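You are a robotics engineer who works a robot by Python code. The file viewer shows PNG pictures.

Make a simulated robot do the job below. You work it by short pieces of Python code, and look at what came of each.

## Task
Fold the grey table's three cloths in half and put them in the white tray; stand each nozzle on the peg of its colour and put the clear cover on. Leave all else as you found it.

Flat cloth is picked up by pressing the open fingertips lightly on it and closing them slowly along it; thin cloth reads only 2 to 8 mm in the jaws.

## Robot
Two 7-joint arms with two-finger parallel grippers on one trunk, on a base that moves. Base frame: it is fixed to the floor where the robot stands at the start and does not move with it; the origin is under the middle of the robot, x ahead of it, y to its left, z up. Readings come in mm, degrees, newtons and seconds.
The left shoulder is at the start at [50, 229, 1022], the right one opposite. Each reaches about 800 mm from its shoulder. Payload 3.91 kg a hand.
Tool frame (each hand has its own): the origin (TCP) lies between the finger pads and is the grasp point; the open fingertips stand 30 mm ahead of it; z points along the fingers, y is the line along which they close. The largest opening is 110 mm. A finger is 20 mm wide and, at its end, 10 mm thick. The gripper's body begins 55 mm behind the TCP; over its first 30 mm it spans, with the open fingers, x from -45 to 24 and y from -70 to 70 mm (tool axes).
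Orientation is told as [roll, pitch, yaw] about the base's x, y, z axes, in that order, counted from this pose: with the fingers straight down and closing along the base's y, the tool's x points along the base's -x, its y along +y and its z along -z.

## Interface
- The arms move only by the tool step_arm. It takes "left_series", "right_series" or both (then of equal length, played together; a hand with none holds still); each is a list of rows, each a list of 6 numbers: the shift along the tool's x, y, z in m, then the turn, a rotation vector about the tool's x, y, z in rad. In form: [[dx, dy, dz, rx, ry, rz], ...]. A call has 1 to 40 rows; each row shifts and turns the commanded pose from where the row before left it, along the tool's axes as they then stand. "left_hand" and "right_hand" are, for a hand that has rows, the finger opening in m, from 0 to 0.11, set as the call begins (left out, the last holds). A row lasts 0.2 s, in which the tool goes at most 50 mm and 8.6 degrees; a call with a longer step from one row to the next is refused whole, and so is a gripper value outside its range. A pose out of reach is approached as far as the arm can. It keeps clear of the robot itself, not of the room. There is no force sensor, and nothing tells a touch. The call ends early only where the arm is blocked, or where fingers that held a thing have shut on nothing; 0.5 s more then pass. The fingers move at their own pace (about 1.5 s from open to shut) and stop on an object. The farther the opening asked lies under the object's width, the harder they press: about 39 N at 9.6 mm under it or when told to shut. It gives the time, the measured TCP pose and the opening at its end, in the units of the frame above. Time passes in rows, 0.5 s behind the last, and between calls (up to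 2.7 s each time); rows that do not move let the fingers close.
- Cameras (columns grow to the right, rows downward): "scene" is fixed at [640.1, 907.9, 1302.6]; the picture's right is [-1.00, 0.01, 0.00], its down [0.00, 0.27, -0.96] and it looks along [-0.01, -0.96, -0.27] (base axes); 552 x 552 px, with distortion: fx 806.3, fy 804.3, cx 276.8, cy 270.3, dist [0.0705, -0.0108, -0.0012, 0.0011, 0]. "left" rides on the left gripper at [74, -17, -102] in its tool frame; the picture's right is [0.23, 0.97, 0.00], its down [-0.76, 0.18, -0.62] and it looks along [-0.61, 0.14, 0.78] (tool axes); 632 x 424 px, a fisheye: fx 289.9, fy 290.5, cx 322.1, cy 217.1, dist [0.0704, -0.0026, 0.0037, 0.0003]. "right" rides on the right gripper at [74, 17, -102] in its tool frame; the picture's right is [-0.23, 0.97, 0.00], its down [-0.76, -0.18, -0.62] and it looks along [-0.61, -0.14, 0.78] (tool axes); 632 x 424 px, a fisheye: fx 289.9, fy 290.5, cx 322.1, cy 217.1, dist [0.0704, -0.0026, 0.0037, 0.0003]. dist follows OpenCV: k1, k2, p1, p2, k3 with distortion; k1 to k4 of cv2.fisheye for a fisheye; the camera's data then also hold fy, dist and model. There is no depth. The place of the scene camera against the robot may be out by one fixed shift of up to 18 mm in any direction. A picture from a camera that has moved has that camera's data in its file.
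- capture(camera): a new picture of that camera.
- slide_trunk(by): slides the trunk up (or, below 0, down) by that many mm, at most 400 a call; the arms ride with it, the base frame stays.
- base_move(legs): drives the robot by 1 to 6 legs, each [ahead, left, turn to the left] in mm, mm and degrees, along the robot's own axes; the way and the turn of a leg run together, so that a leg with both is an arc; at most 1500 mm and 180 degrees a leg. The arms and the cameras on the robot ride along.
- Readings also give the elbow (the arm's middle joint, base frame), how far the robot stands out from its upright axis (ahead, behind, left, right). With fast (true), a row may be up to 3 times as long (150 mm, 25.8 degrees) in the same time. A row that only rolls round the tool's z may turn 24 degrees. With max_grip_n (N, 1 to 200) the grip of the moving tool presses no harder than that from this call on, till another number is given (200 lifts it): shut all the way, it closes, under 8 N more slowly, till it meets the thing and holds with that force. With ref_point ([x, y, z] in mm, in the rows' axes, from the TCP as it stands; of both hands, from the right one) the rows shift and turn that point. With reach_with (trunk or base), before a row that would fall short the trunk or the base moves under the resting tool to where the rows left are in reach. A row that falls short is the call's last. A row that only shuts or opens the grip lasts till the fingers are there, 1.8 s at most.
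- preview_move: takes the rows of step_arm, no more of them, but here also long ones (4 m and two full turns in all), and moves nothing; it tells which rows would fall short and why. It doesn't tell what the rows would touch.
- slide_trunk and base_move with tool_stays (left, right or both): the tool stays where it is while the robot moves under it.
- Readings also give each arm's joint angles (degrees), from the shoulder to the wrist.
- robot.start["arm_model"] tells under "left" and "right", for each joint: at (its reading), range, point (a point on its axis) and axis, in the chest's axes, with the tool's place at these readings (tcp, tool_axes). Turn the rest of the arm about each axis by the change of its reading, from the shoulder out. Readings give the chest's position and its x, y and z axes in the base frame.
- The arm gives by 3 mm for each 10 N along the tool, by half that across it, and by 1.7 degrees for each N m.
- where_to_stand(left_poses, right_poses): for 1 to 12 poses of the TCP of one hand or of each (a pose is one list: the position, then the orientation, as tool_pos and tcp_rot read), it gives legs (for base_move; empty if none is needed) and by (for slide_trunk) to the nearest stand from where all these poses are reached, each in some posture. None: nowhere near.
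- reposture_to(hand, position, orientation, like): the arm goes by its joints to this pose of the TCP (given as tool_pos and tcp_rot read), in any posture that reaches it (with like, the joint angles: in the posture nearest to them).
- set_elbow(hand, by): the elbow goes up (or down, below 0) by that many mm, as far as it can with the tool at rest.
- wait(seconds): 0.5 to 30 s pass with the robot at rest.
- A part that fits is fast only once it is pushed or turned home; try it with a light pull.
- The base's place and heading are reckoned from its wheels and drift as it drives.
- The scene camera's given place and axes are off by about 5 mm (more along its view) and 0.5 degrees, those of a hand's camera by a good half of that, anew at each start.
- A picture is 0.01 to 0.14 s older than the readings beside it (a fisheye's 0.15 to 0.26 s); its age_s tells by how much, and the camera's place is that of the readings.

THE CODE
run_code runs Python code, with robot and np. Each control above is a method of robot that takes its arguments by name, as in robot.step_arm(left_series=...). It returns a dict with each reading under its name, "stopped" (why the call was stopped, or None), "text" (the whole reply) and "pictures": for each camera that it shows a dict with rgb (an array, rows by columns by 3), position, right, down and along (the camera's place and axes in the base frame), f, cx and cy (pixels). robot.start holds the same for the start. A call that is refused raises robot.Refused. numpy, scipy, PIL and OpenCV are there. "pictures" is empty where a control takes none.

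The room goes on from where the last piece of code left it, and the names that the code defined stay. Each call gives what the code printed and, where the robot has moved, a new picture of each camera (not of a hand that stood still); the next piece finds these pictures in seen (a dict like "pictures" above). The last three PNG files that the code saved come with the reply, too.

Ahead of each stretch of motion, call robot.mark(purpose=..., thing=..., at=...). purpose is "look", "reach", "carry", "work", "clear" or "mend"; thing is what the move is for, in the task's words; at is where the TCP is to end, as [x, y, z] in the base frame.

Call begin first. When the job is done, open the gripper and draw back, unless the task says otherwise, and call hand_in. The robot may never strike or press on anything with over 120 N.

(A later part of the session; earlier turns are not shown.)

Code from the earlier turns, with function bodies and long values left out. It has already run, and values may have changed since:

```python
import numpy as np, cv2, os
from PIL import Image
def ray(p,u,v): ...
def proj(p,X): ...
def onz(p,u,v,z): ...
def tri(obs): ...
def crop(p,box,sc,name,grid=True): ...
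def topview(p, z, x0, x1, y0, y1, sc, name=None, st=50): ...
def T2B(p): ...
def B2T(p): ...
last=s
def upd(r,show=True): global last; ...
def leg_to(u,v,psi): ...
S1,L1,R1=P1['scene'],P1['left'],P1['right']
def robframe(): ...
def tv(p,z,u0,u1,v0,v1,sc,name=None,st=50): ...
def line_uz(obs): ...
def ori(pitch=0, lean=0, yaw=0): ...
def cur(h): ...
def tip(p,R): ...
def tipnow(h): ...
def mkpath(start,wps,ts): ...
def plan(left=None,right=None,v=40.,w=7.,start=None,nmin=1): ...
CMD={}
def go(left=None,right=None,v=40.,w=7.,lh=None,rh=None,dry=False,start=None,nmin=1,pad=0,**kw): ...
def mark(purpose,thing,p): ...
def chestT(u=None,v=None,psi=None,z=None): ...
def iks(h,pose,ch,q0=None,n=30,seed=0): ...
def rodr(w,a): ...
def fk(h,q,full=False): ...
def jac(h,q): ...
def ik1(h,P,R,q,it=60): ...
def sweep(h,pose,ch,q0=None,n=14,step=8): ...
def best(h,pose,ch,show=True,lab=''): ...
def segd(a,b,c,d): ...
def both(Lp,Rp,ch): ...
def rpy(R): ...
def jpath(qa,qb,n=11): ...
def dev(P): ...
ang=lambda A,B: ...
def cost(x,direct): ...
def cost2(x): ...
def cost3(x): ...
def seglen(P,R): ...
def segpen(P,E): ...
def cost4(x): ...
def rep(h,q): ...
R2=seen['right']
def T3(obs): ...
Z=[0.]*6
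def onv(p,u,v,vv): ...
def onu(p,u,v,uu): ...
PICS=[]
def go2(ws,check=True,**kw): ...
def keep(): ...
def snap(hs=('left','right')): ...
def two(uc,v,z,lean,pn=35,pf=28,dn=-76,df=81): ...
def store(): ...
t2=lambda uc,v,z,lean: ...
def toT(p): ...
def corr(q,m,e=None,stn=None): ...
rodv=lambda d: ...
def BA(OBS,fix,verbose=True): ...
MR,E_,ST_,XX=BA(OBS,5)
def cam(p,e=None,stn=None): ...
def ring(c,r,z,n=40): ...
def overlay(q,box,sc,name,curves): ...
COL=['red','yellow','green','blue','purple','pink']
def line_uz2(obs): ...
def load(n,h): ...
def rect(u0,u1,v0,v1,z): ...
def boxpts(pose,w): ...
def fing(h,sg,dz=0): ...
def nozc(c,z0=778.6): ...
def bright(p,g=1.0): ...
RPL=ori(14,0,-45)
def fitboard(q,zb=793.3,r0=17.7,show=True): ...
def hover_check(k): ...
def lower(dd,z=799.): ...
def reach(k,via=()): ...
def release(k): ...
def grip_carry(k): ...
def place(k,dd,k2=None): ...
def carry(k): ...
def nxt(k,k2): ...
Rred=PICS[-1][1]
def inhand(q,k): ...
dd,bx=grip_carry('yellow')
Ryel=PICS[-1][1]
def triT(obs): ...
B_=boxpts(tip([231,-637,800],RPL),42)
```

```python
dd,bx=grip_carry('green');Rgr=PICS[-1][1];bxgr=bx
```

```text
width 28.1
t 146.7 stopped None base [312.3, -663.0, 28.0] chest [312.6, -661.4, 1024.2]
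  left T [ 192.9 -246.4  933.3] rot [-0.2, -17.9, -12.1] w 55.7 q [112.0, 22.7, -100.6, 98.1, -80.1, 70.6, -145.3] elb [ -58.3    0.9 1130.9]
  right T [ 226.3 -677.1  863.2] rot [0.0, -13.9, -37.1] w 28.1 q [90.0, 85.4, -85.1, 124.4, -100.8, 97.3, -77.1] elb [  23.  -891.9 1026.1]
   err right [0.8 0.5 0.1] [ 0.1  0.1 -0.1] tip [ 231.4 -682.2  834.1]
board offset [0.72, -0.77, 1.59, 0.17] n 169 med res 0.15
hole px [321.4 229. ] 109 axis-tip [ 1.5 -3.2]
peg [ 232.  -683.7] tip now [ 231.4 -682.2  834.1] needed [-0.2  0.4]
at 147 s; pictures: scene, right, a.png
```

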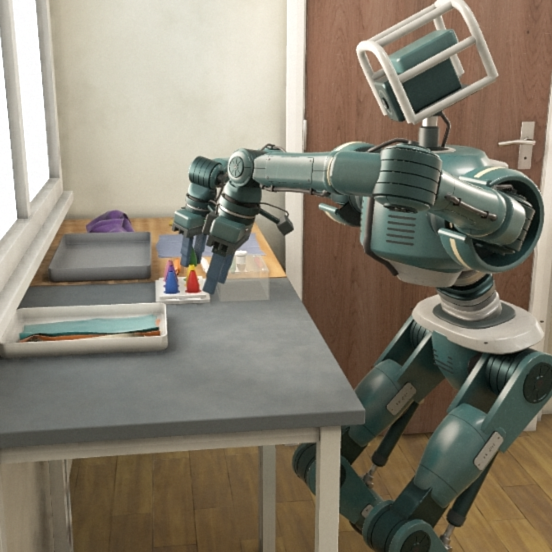

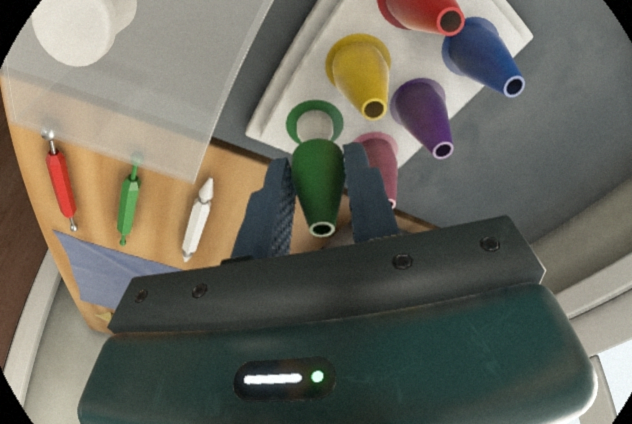

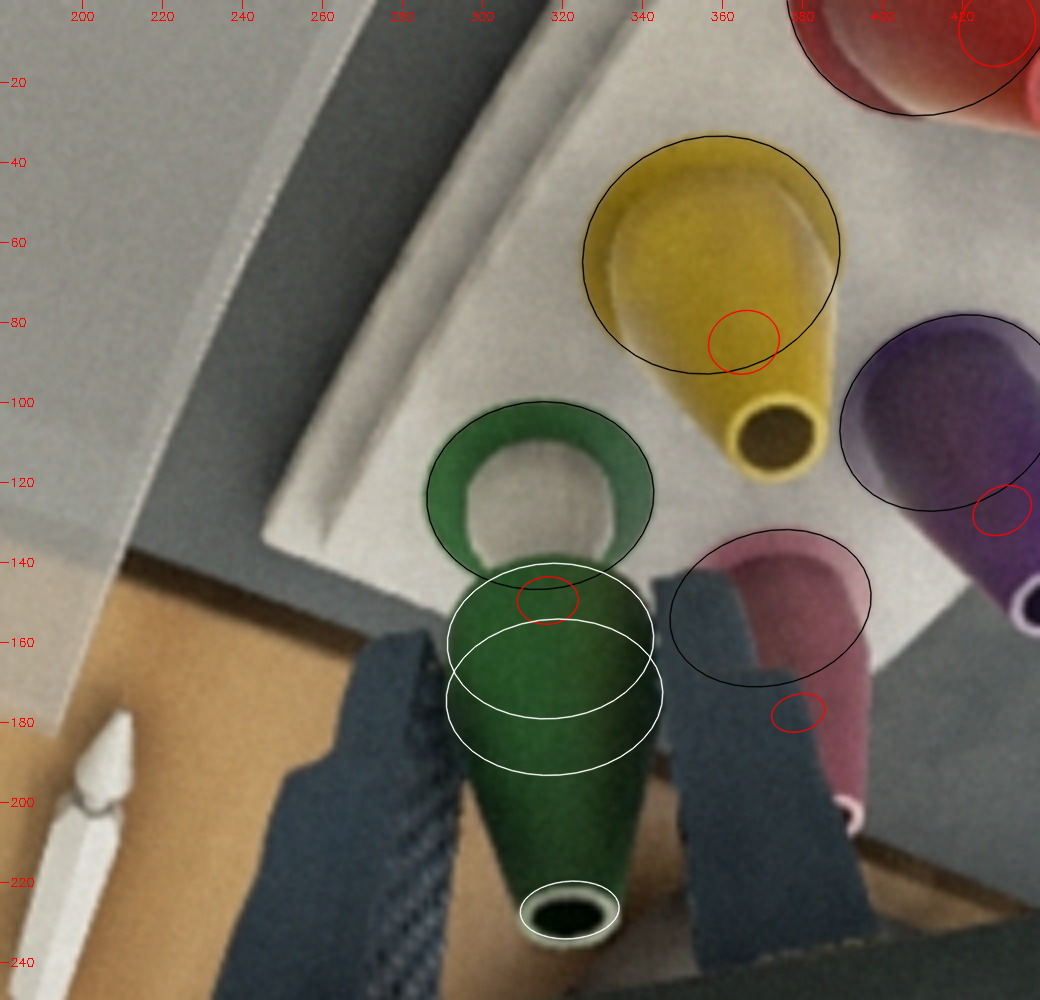

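```python
place('green',np.array([-0.2,0.3]))
Rgr2=PICS[-1][1]
qa,qb,qc,q1,q2=cam(Rred),cam(Ryel),cam(Rgr),cam(R1,None,ST_[1]),cam(R2,E_[5],ST_[1])
print('FR top',triT([(qa,171,257.5),(qb,180,228),(qc,194,183)]),triT([(qa,171,257.5),(qb,180,228),(qc,194,183),(q1,352.5,177.9)]))
print('NR top',triT([(qa,37,217),(qb,24,180),(q1,385.9,68.7)]))
print('FL top',triT([(qa,231,87),(q2,30,229)]))
for nm,q,uv,z in [('NL top',q1,(529.9,120.7),843),('FL bot',qa,(252,34),778.5),('NR bot',q1,(374,56.5),778.5),('FL top',qa,(231,87),843)]: print(nm,onz(q,*uv,z))
topview(qa,843,50,200,-740,-540,5,'a.png',st=20);topview(q1,843,50,200,-740,-540,5,'c.png',st=20)
```

```text
t 148.0 stopped None base [312.3, -663.0, 28.0] chest [312.2, -661.3, 1024.3]
  left T [ 192.6 -246.4  933.6] rot [-0.2, -17.9, -12.1] w 55.7 q [112.0, 22.7, -100.6, 98.1, -80.1, 70.5, -145.3] elb [ -58.3    0.9 1130.9]
  right T [ 226.1 -677.6  830.8] rot [0.0, -14.0, -37.0] w 28.1 q [85.8, 85.5, -87.6, 124.6, -104.8, 92.2, -76.0] elb [  23.2 -892.  1022. ]
   err right [ 0.8 -0.3  1.7] [ 0.  0. -0.] tip [ 231.2 -682.7  801.7]
FR top (array([ 175.9, -720.1,  839.7]), [0.1, 0.3, 0.2]) (array([ 176.2, -716.4,  842.5]), [0.9, 0.7, 0.5, 1.4])
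NR top (array([  69.2, -718.5,  841.7]), [1.6, 0.7, 2.3])
FL top (array([ 173.3, -562.2,  844.7]), [1.3, 1.3])
NL top [  67.8 -565.9  843. ]
FL bot [ 173.  -564.3  778.5]
NR bot [  70.6 -719.4  778.5]
FL top [ 173.6 -564.6  843. ]
at 148 s; pictures: scene, right, b.png, a.png, c.png
```

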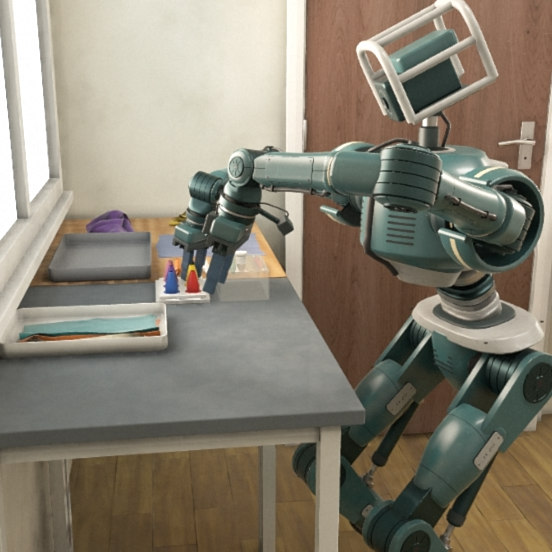

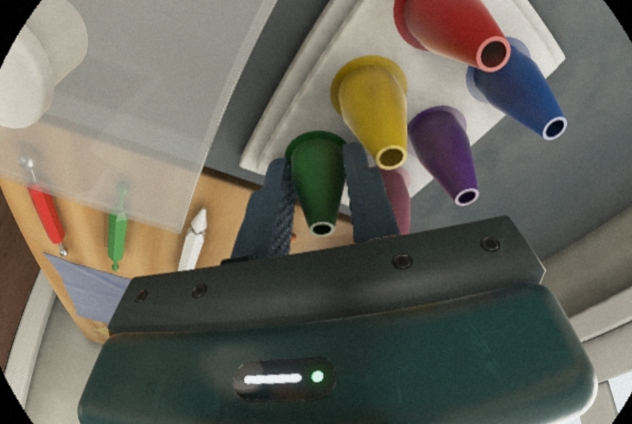

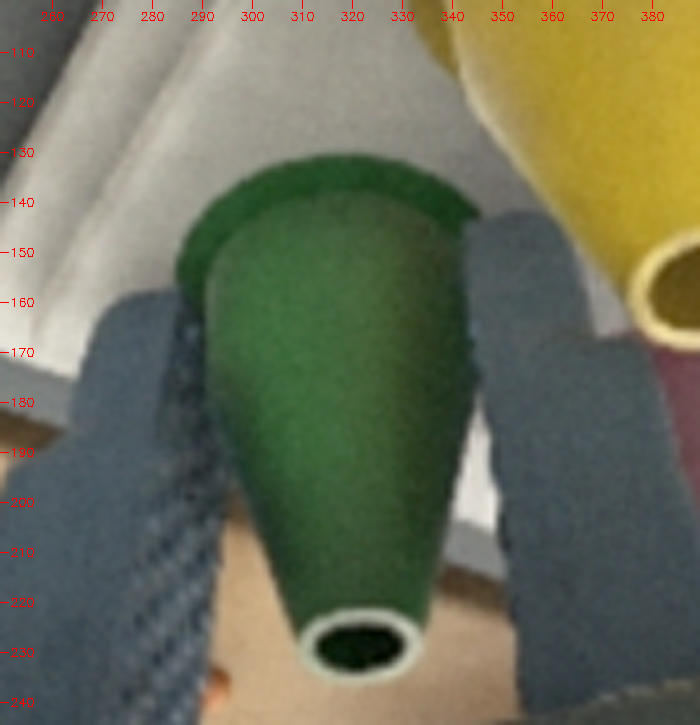

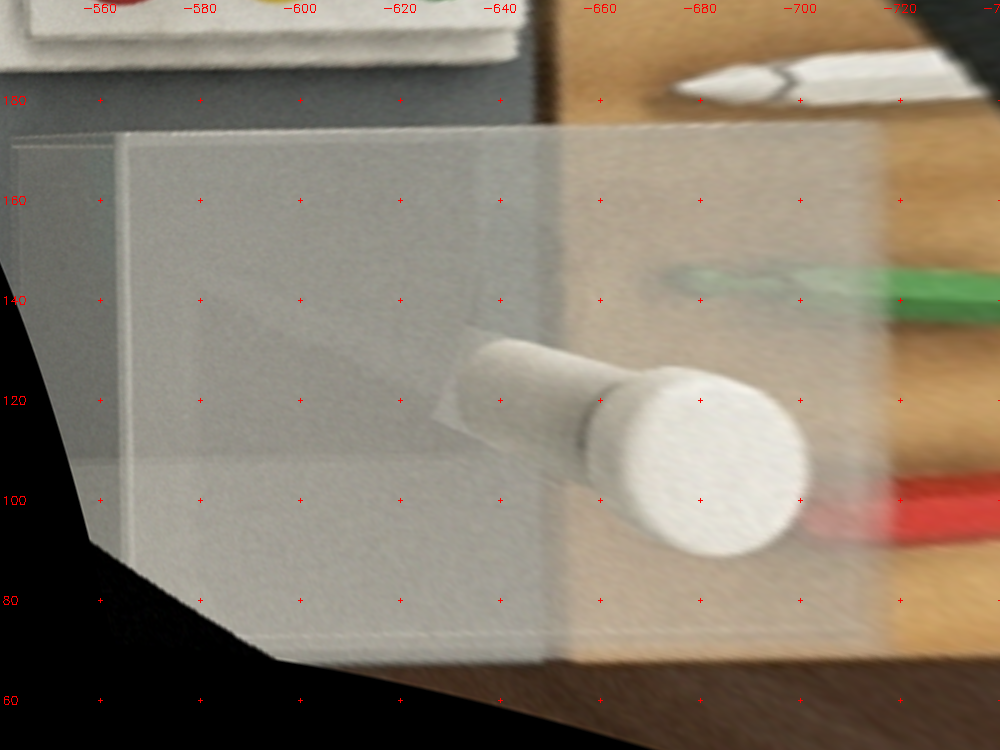

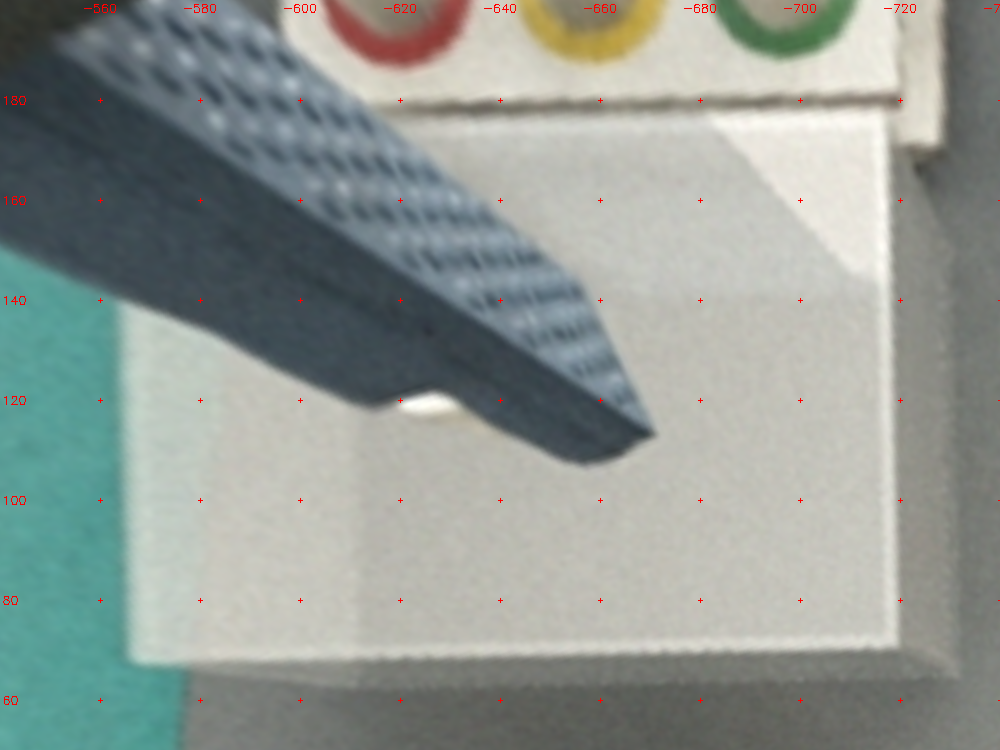

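```python
RC=ori(0,0,1)
ch=chestT(-331,-422,20)
for nm,P in(('knob',[122.7,-640,843]),('above',[253,-636.5,925]),('seat',[253,-636.5,850])): best('right',tip(P,RC),ch,lab=nm)
T=CMD['right'][0]+30*CMD['right'][1][:,2]
W_=[tip([*T[:2],845],RPL),tip([222,-665,880],ori(9,0,-28)),tip([208,-640,892],ori(0,0,1))]
rows,_=plan(None,W_,34,8,dict(CMD));t=robot.preview_move(**rows)['text'];print(t)
if 'every row' in t:
    release('green');mark('reach','clear cover',tip([122.7,-640,843],RC)[0]);go(None,W_,v=34,w=8,start=dict(CMD))
    Rk0=snap(('right',))['right']
    c_=B2T(last['chest position']);r=upd(robot.base_move(legs=[leg_to(B2T([*last['robot x, y, heading'][:2],0])[0]-85,B2T([*last['robot x, y, heading'][:2],0])[1],20)]))
    Image.fromarray(Rk0['rgb']).save('a.png')
```

```text
knob right [ 123.   82. -117.  122.  -83.   92. -122.] elb [ 107. -533.   26.] margin 22 n ok 15
above right [ 129.   60. -123.   85.  -72.   93. -140.] elb [ 189. -489.   99.] margin 22 n ok 9
seat right [ 117.   64. -118.   89.  -78.   87. -138.] elb [ 191. -499.   61.] margin 28 n ok 12
every row is in reach
t 151.0 stopped None base [312.3, -663.0, 28.0] chest [312.8, -661.5, 1022.9]
  left T [ 193.  -246.5  933.3] rot [-0.2, -17.9, -12.1] w 55.7 q [112.0, 22.7, -100.5, 98.0, -80.1, 70.7, -145.3] elb [ -58.5    1.2 1130. ]
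  right T [ 208.7 -640.1  922.3] rot [0.0, -0.1, 9.1] w 42.1 q [100.8, 80.9, -84.0, 118.9, -80.3, 103.7, -121.9] elb [  43.  -879.6 1038. ]
   err right [ 0.7 -0.1  0.3] [ 0.  -0.1  0.1] tip [ 208.7 -640.1  892.3]
t 152.2 stopped None base [231.1, -674.1, 28.1] chest [228.8, -672.9, 1022.9]
  left T [ 108.5 -246.7  933.5] rot [-0.2, -17.9, -12.2] w 55.7 q [112.0, 22.7, -100.5, 98.0, -80.1, 70.7, -145.3] elb [-142.3    0.8 1130. ]
  right T [ 123.4 -640.6  922.1] rot [0.0, -0.2, 8.9] w 42.1 q [100.8, 81.0, -84.0, 119.0, -80.4, 103.6, -121.7] elb [ -43.  -880.6 1037.9]
at 152 s; pictures: scene, right, left, a.png
```

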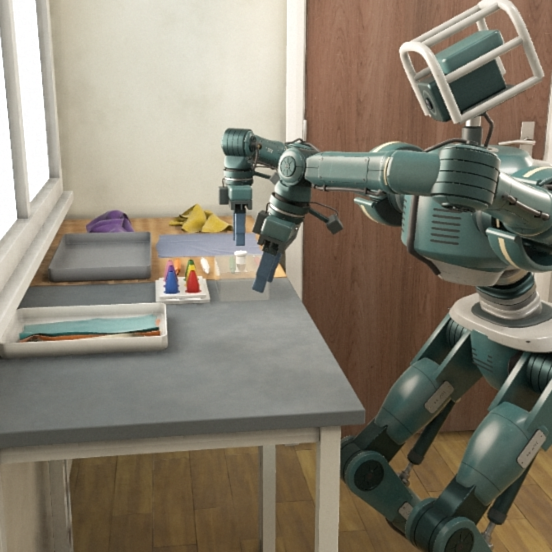

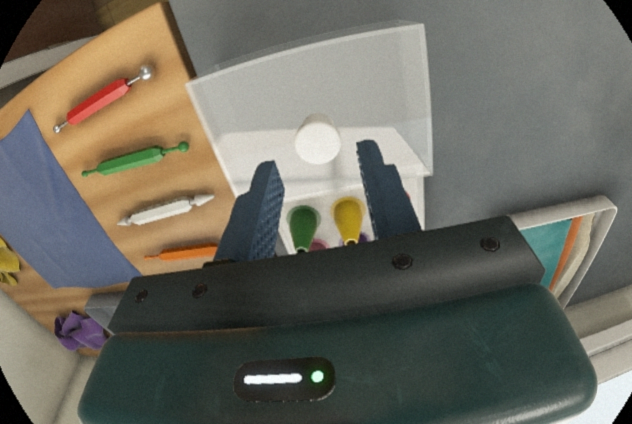

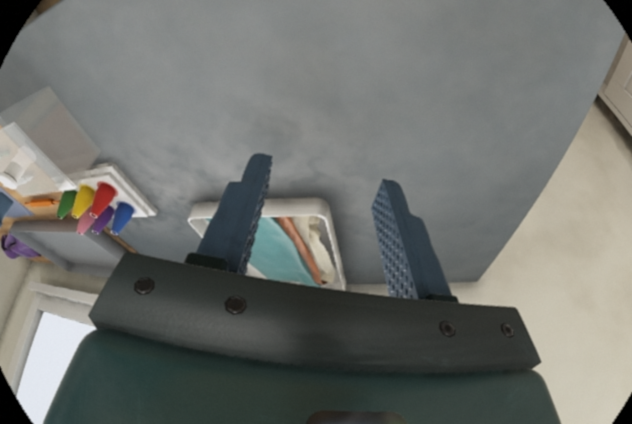

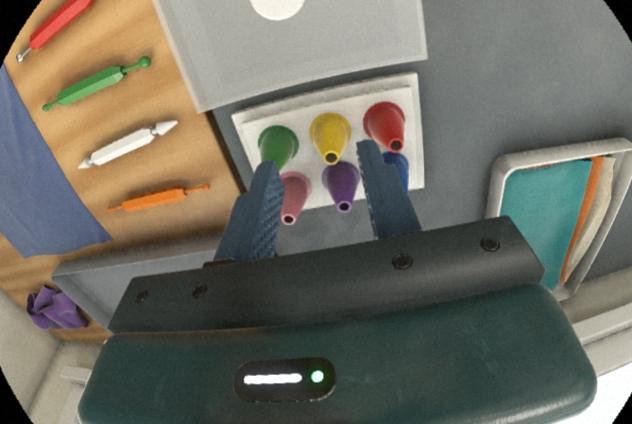

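```python
store();Rk1=seen['right'];qk=cam(Rk1);qk0=cam(Rk0)
def rectp(c,hu,hv,z,yaw,n=12):
    Rz=rodv([0,0,yaw])[:2,:2];cs=np.array([[-hu,-hv],[hu,-hv],[hu,hv],[-hu,hv],[-hu,-hv]])
    P=np.vstack([np.linspace(a,b,n) for a,b in zip(cs,cs[1:])])@Rz.T+np.array(c[:2]);return np.c_[P,np.full(len(P),z)]
RED=(255,0,0)
overlay(qk,(170,10,450,230),5,'a.png',[(rectp([122,-641],52.5,76.5,842.5,1),RED),(rectp([122,-641],52.5,76.5,778.5,1),(0,0,255)),(ring([122,-641],14,866.7),RED)])
xb=fitboard(qk0);BC=np.mean([XX['p'+k][:2] for k in COL],0);print(BC)
overlay(qk0,(180,50,450,240),5,'b.png',[(rectp(BC+xb[:2],48.7,72.3,793.3+xb[2],1),RED),(rectp(BC+xb[:2],56.6,80.5,785.5+xb[2],1),(0,0,255)),(rectp([122,-641],52.5,76.5,842.5,1),RED)])
```

```text
board offset [0.63, 1.3, 1.9, 0.16] n 182 med res 0.12
[ 253.6 -636.5]
at 152 s; pictures: a.png, b.png
```

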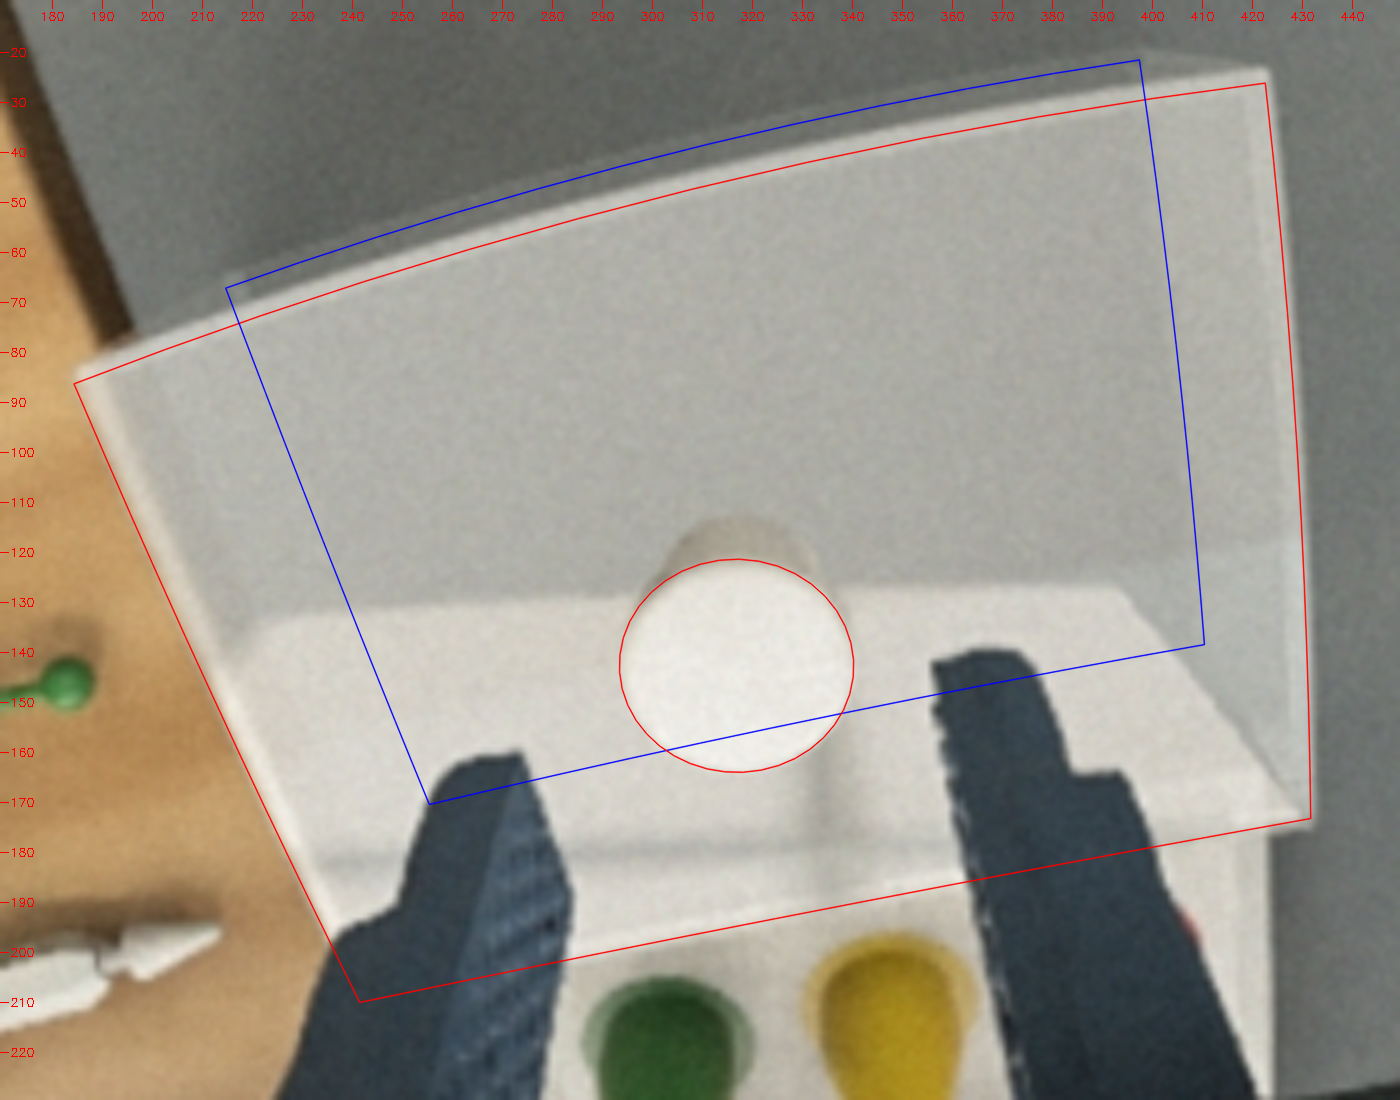

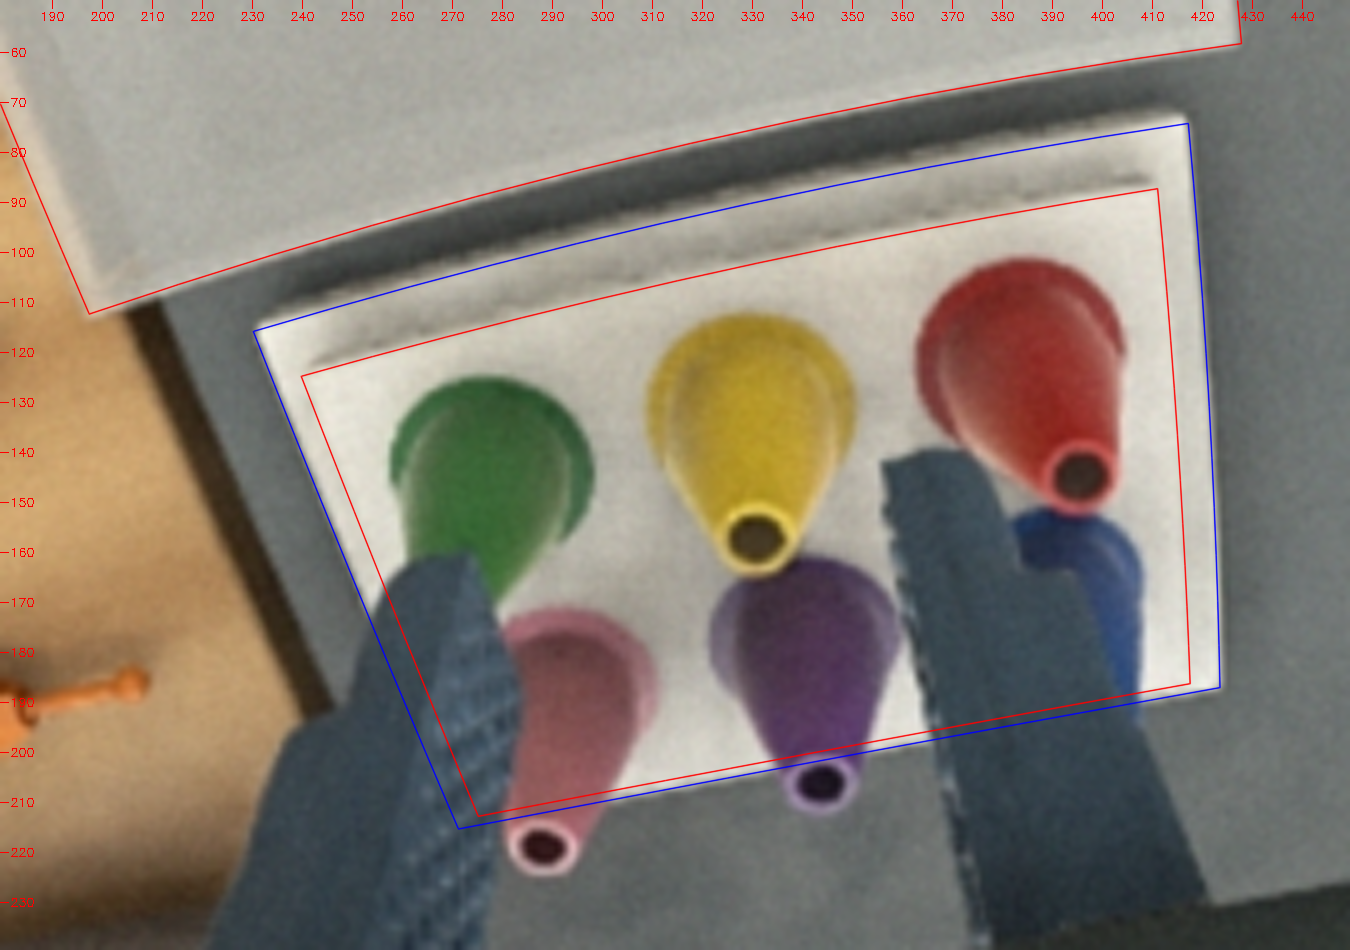

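```python
RC=ori(0,0,1)
go(None,[tip([121.6,-640.5,845.5],RC)],v=18)
r=upd(robot.step_arm(right_series=[Z],right_hand=0,max_grip_n=25))
Rk2=snap(('right',))['right'];q=cam(Rk2)
overlay(q,(130,20,490,270),4,'a.png',[(rectp([121.5,-640.3],53.5,77,843,1.1),RED),(rectp([121.5,-640.3],53.5,77,779,1.1),(0,0,255)),(ring([121.5,-640.3],14,867),RED)])
```

```text
t 153.5 stopped None base [230.7, -674.1, 28.1] chest [228.6, -673.0, 1022.9]
  left T [ 108.3 -247.   933.4] rot [-0.2, -17.9, -12.2] w 55.7 q [112.0, 22.7, -100.5, 98.0, -80.1, 70.7, -145.3] elb [-142.3    0.8 1130. ]
  right T [ 120.9 -640.4  875.4] rot [0.0, -0.1, 8.9] w 42.1 q [95.1, 82.8, -86.9, 121.5, -85.3, 96.6, -122.0] elb [ -50.5 -884.8 1029. ]
   err right [-0.7  0.1 -0.1] [ 0.  -0.1 -0.1] tip [ 120.9 -640.4  845.4]
t 154.7 stopped None base [230.7, -674.1, 28.1] chest [228.6, -672.9, 1022.8]
  left T [ 108.2 -246.9  933.4] rot [-0.2, -17.9, -12.2] w 55.7 q [112.0, 22.7, -100.5, 98.0, -80.1, 70.7, -145.3] elb [-142.3    0.8 1130. ]
  right T [ 120.8 -640.5  875.4] rot [0.0, -0.1, 8.9] w 26.9 q [95.1, 82.8, -86.9, 121.5, -85.3, 96.6, -122.0] elb [ -50.5 -884.8 1029. ]
at 155 s; pictures: scene, right, a.png
```

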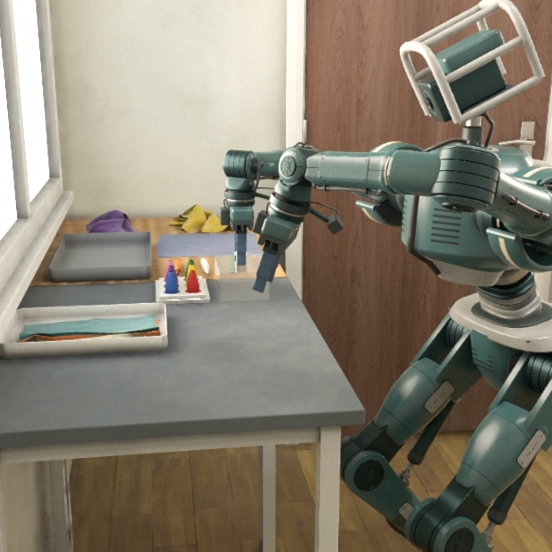

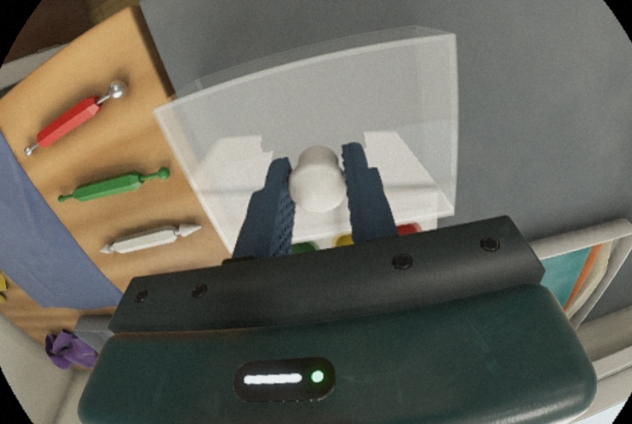

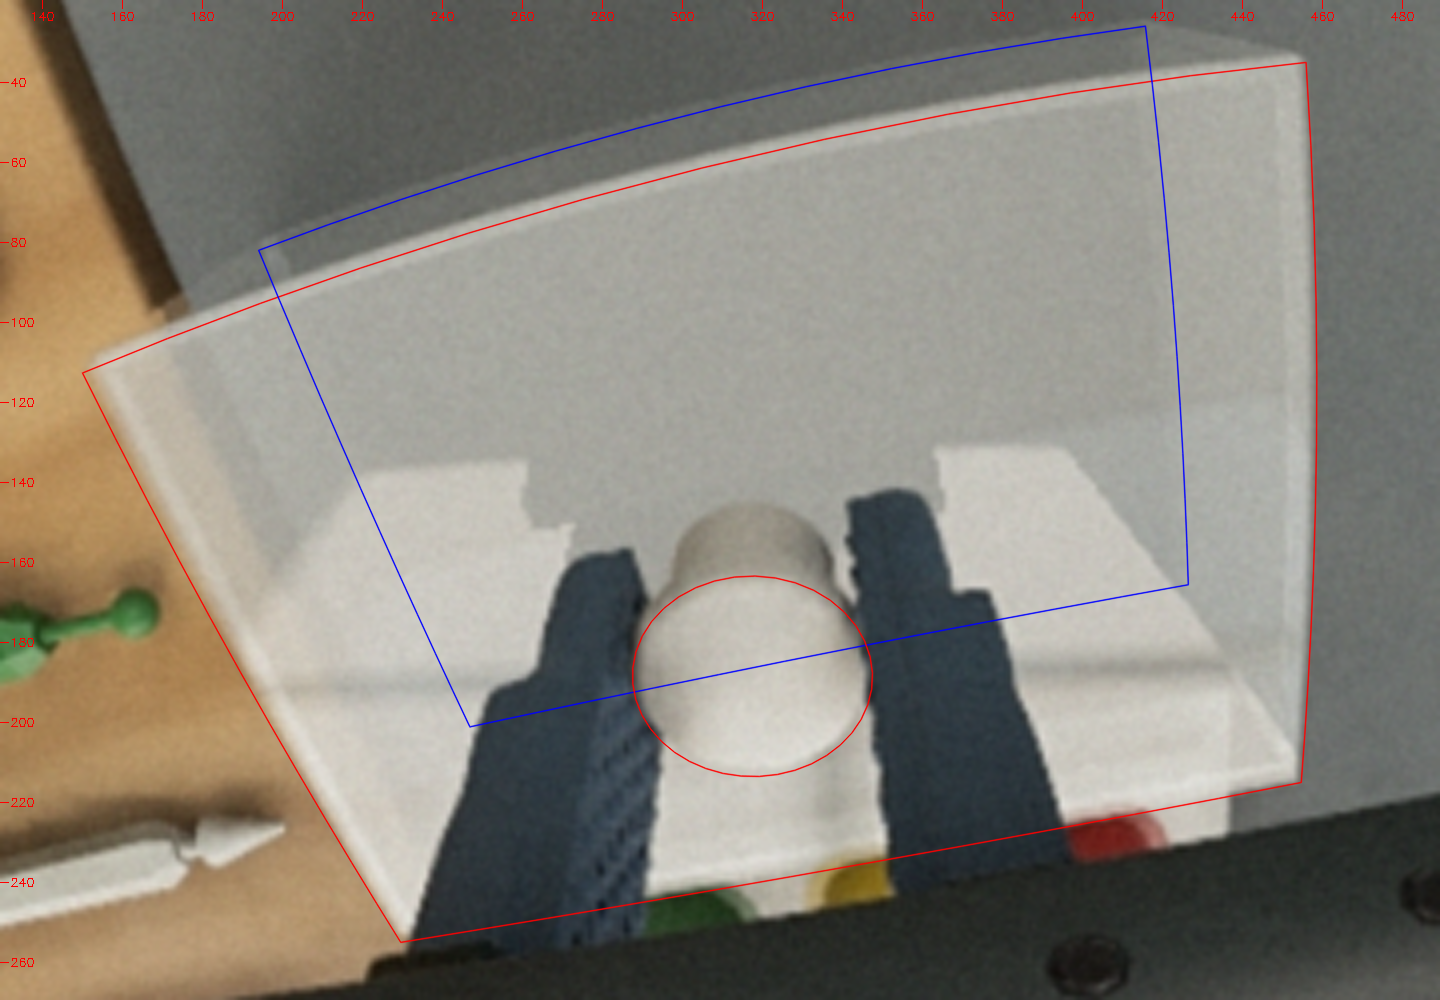

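```python
print(tipnow('right'), CMD['right'])
print({k:(v if k not in('text','pictures') else '') for k,v in last.items()})
```

```text
[ 120.9 -640.5  845.4] (array([ 121.6, -640.5,  875.5]), array([[-1., -0., -0.],
       [-0.,  1., -0.],
       [ 0.,  0., -1.]]))
{'stopped': None, 'text': '', 'time_s': 154.7, 'left_tool_pos': [642.5, -440.4, 933.4], 'left_tcp_rot': [-0.2, -17.9, -12.2], 'left_gripper_width': 55.7, 'left_joint angles': [112.0, 22.7, -100.5, 98.0, -80.1, 70.7, -145.3], 'left_elbow': [360.0, -230.0, 1130.0], 'right_tool_pos': [709.8, -828.4, 875.4], 'right_tcp_rot': [0.0, -0.1, 8.9], 'right_gripper_width': 26.9, 'right_joint angles': [95.1, 82.8, -86.9, 121.5, -85.3, 96.6, -122.0], 'right_elbow': [574.1, -1094.2, 1029.0], "right joints allow a turn about the tool's z of": [290.0, -50.0], 'trunk travel left (down, up)': [-243.0, 260.0], 'robot x, y, heading': [230.7, -674.1, 28.1], 'stands out': [510.0, 300.0, 390.0, 600.0], 'chest position': [228.6, -672.9, 1022.8], 'chest axes': [[0.8837, 0.468, 0.0], [-0.468, 0.8837, 0.0], [0.0, 0.0, 1.0]], 'pictures': ''}
at 155 s; pictures: none, as the robot has not moved
```

```python
mark('carry','clear cover',[254.3,-635.5,884])
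r=go(right=[tip([123,-640.4,895],RC),tip([150,-639.3,925],RC),tip([230,-636.3,927],RC),tip([254.3,-635.5,915],RC)],v=30,start=dict(CMD))
S1=snap(('right','left'))
Rk3=cam(S1['right'])
Image.fromarray(S1['right']['rgb']).resize((1264,848),Image.LANCZOS).save('a.png')
sc=robot.capture(camera='scene')['pictures']['scene']
Image.fromarray(sc['rgb']).resize((1104,1104),Image.LANCZOS).save('b.png')
print(last['right_gripper_width'])
```

```text
t 157.0 stopped None base [230.7, -674.1, 28.1] chest [228.7, -673.3, 1022.1]
  left T [ 108.3 -247.   933.4] rot [-0.2, -17.9, -12.2] w 55.7 q [112.1, 22.7, -100.4, 98.0, -80.0, 70.8, -145.4] elb [-142.2    0.8 1129. ]
  right T [ 254.3 -635.8  944.6] rot [0.1, -0.2, 8.9] w 26.9 q [101.1, 63.1, -84.9, 85.0, -86.2, 105.2, -138.3] elb [  27.7 -816.9 1053.9]
   err right [-0.  -0.3 -0.4] [ 0.1 -0.2 -0.1] tip [ 254.4 -635.7  914.6]
26.9
at 157 s; pictures: scene, right, a.png, b.png
```

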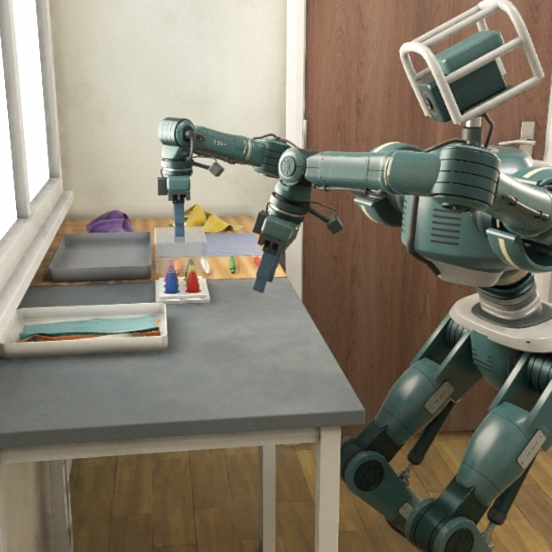

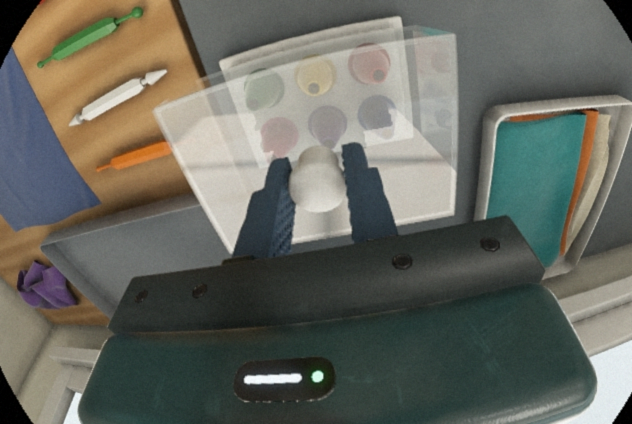

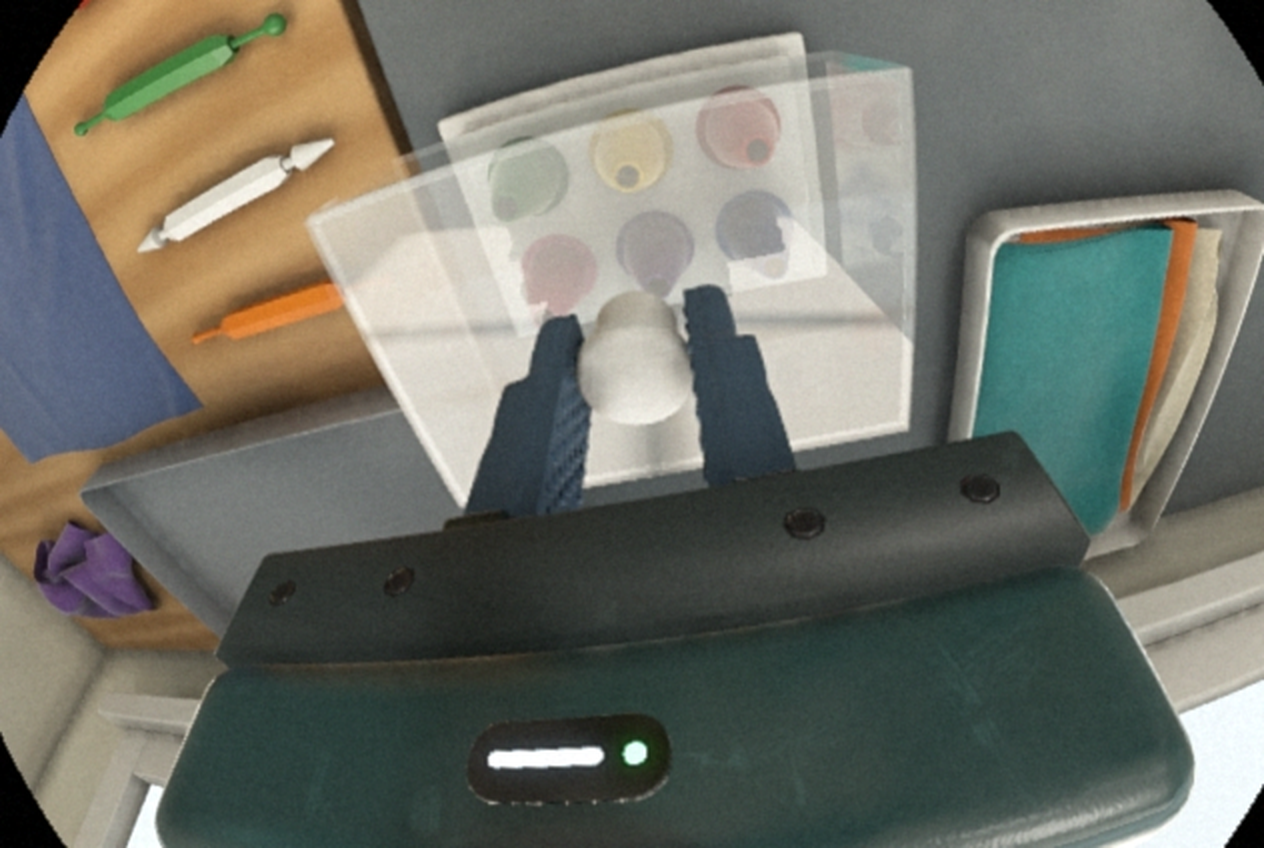

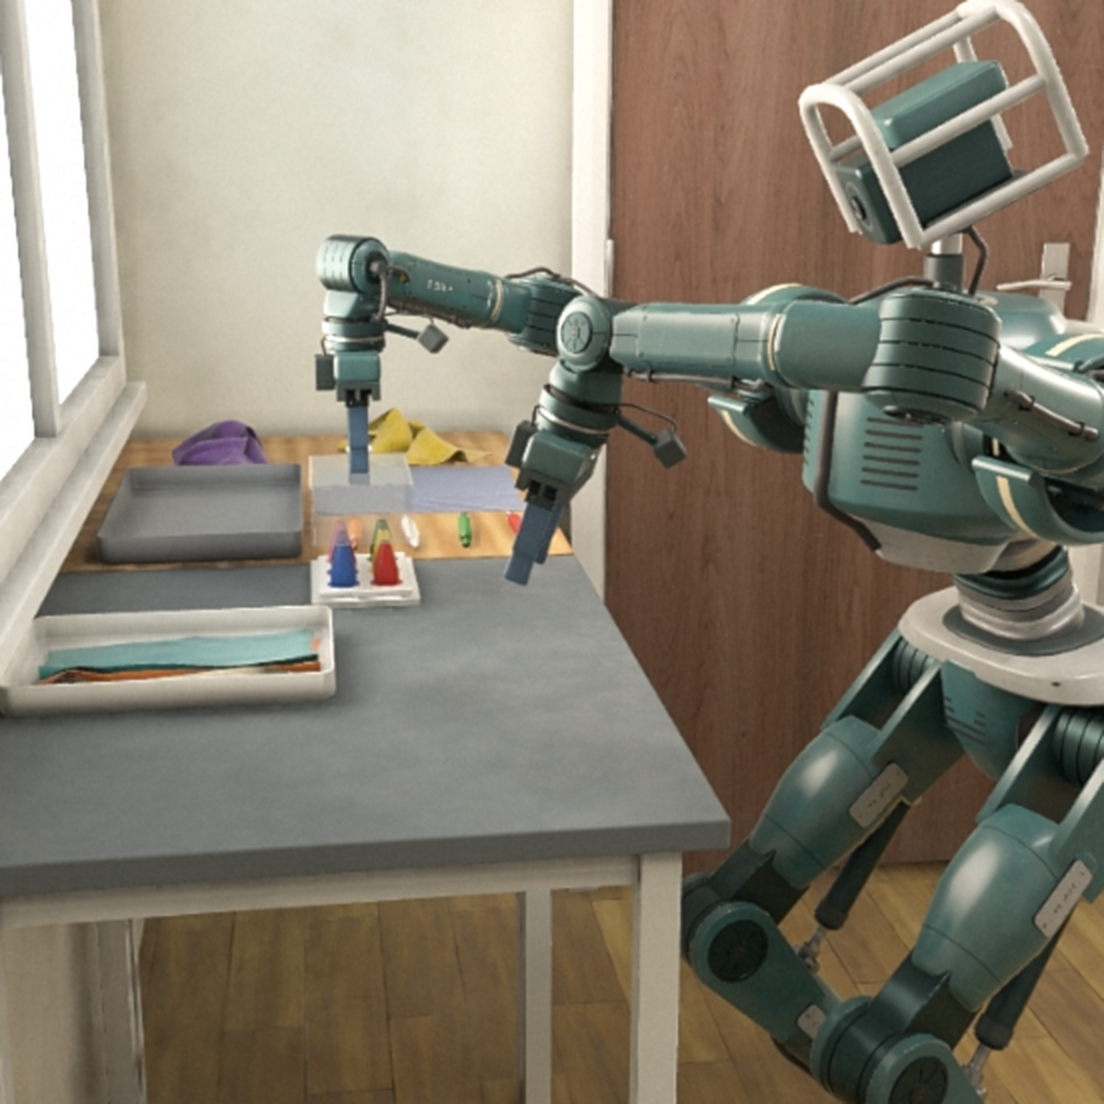

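```python
t=tipnow('right');dz=t[2]-845.4
cc=np.array([t[0]-0.2,t[1]+0.2])
b=np.array([254.2,-635.2])
overlay(Rk3,np.array([140,0,480,260]),4,'a.png',[(rectp(cc,53.2,76.8,843+dz,1.1),(255,0,0)),(rectp(cc,53.2,76.8,779+dz,1.1),(255,120,0)),(rectp(b,56.5,80.5,786.5,1.0),(0,0,255)),(rectp(b,48.7,72.3,794,1.0),(0,160,0))])
crop(Rk3,(140,0,480,260),4,'b.png')
crop(sc,(140,215,225,315),10,'c.png')
```

```text
at 157 s; pictures: a.png, b.png, c.png
```

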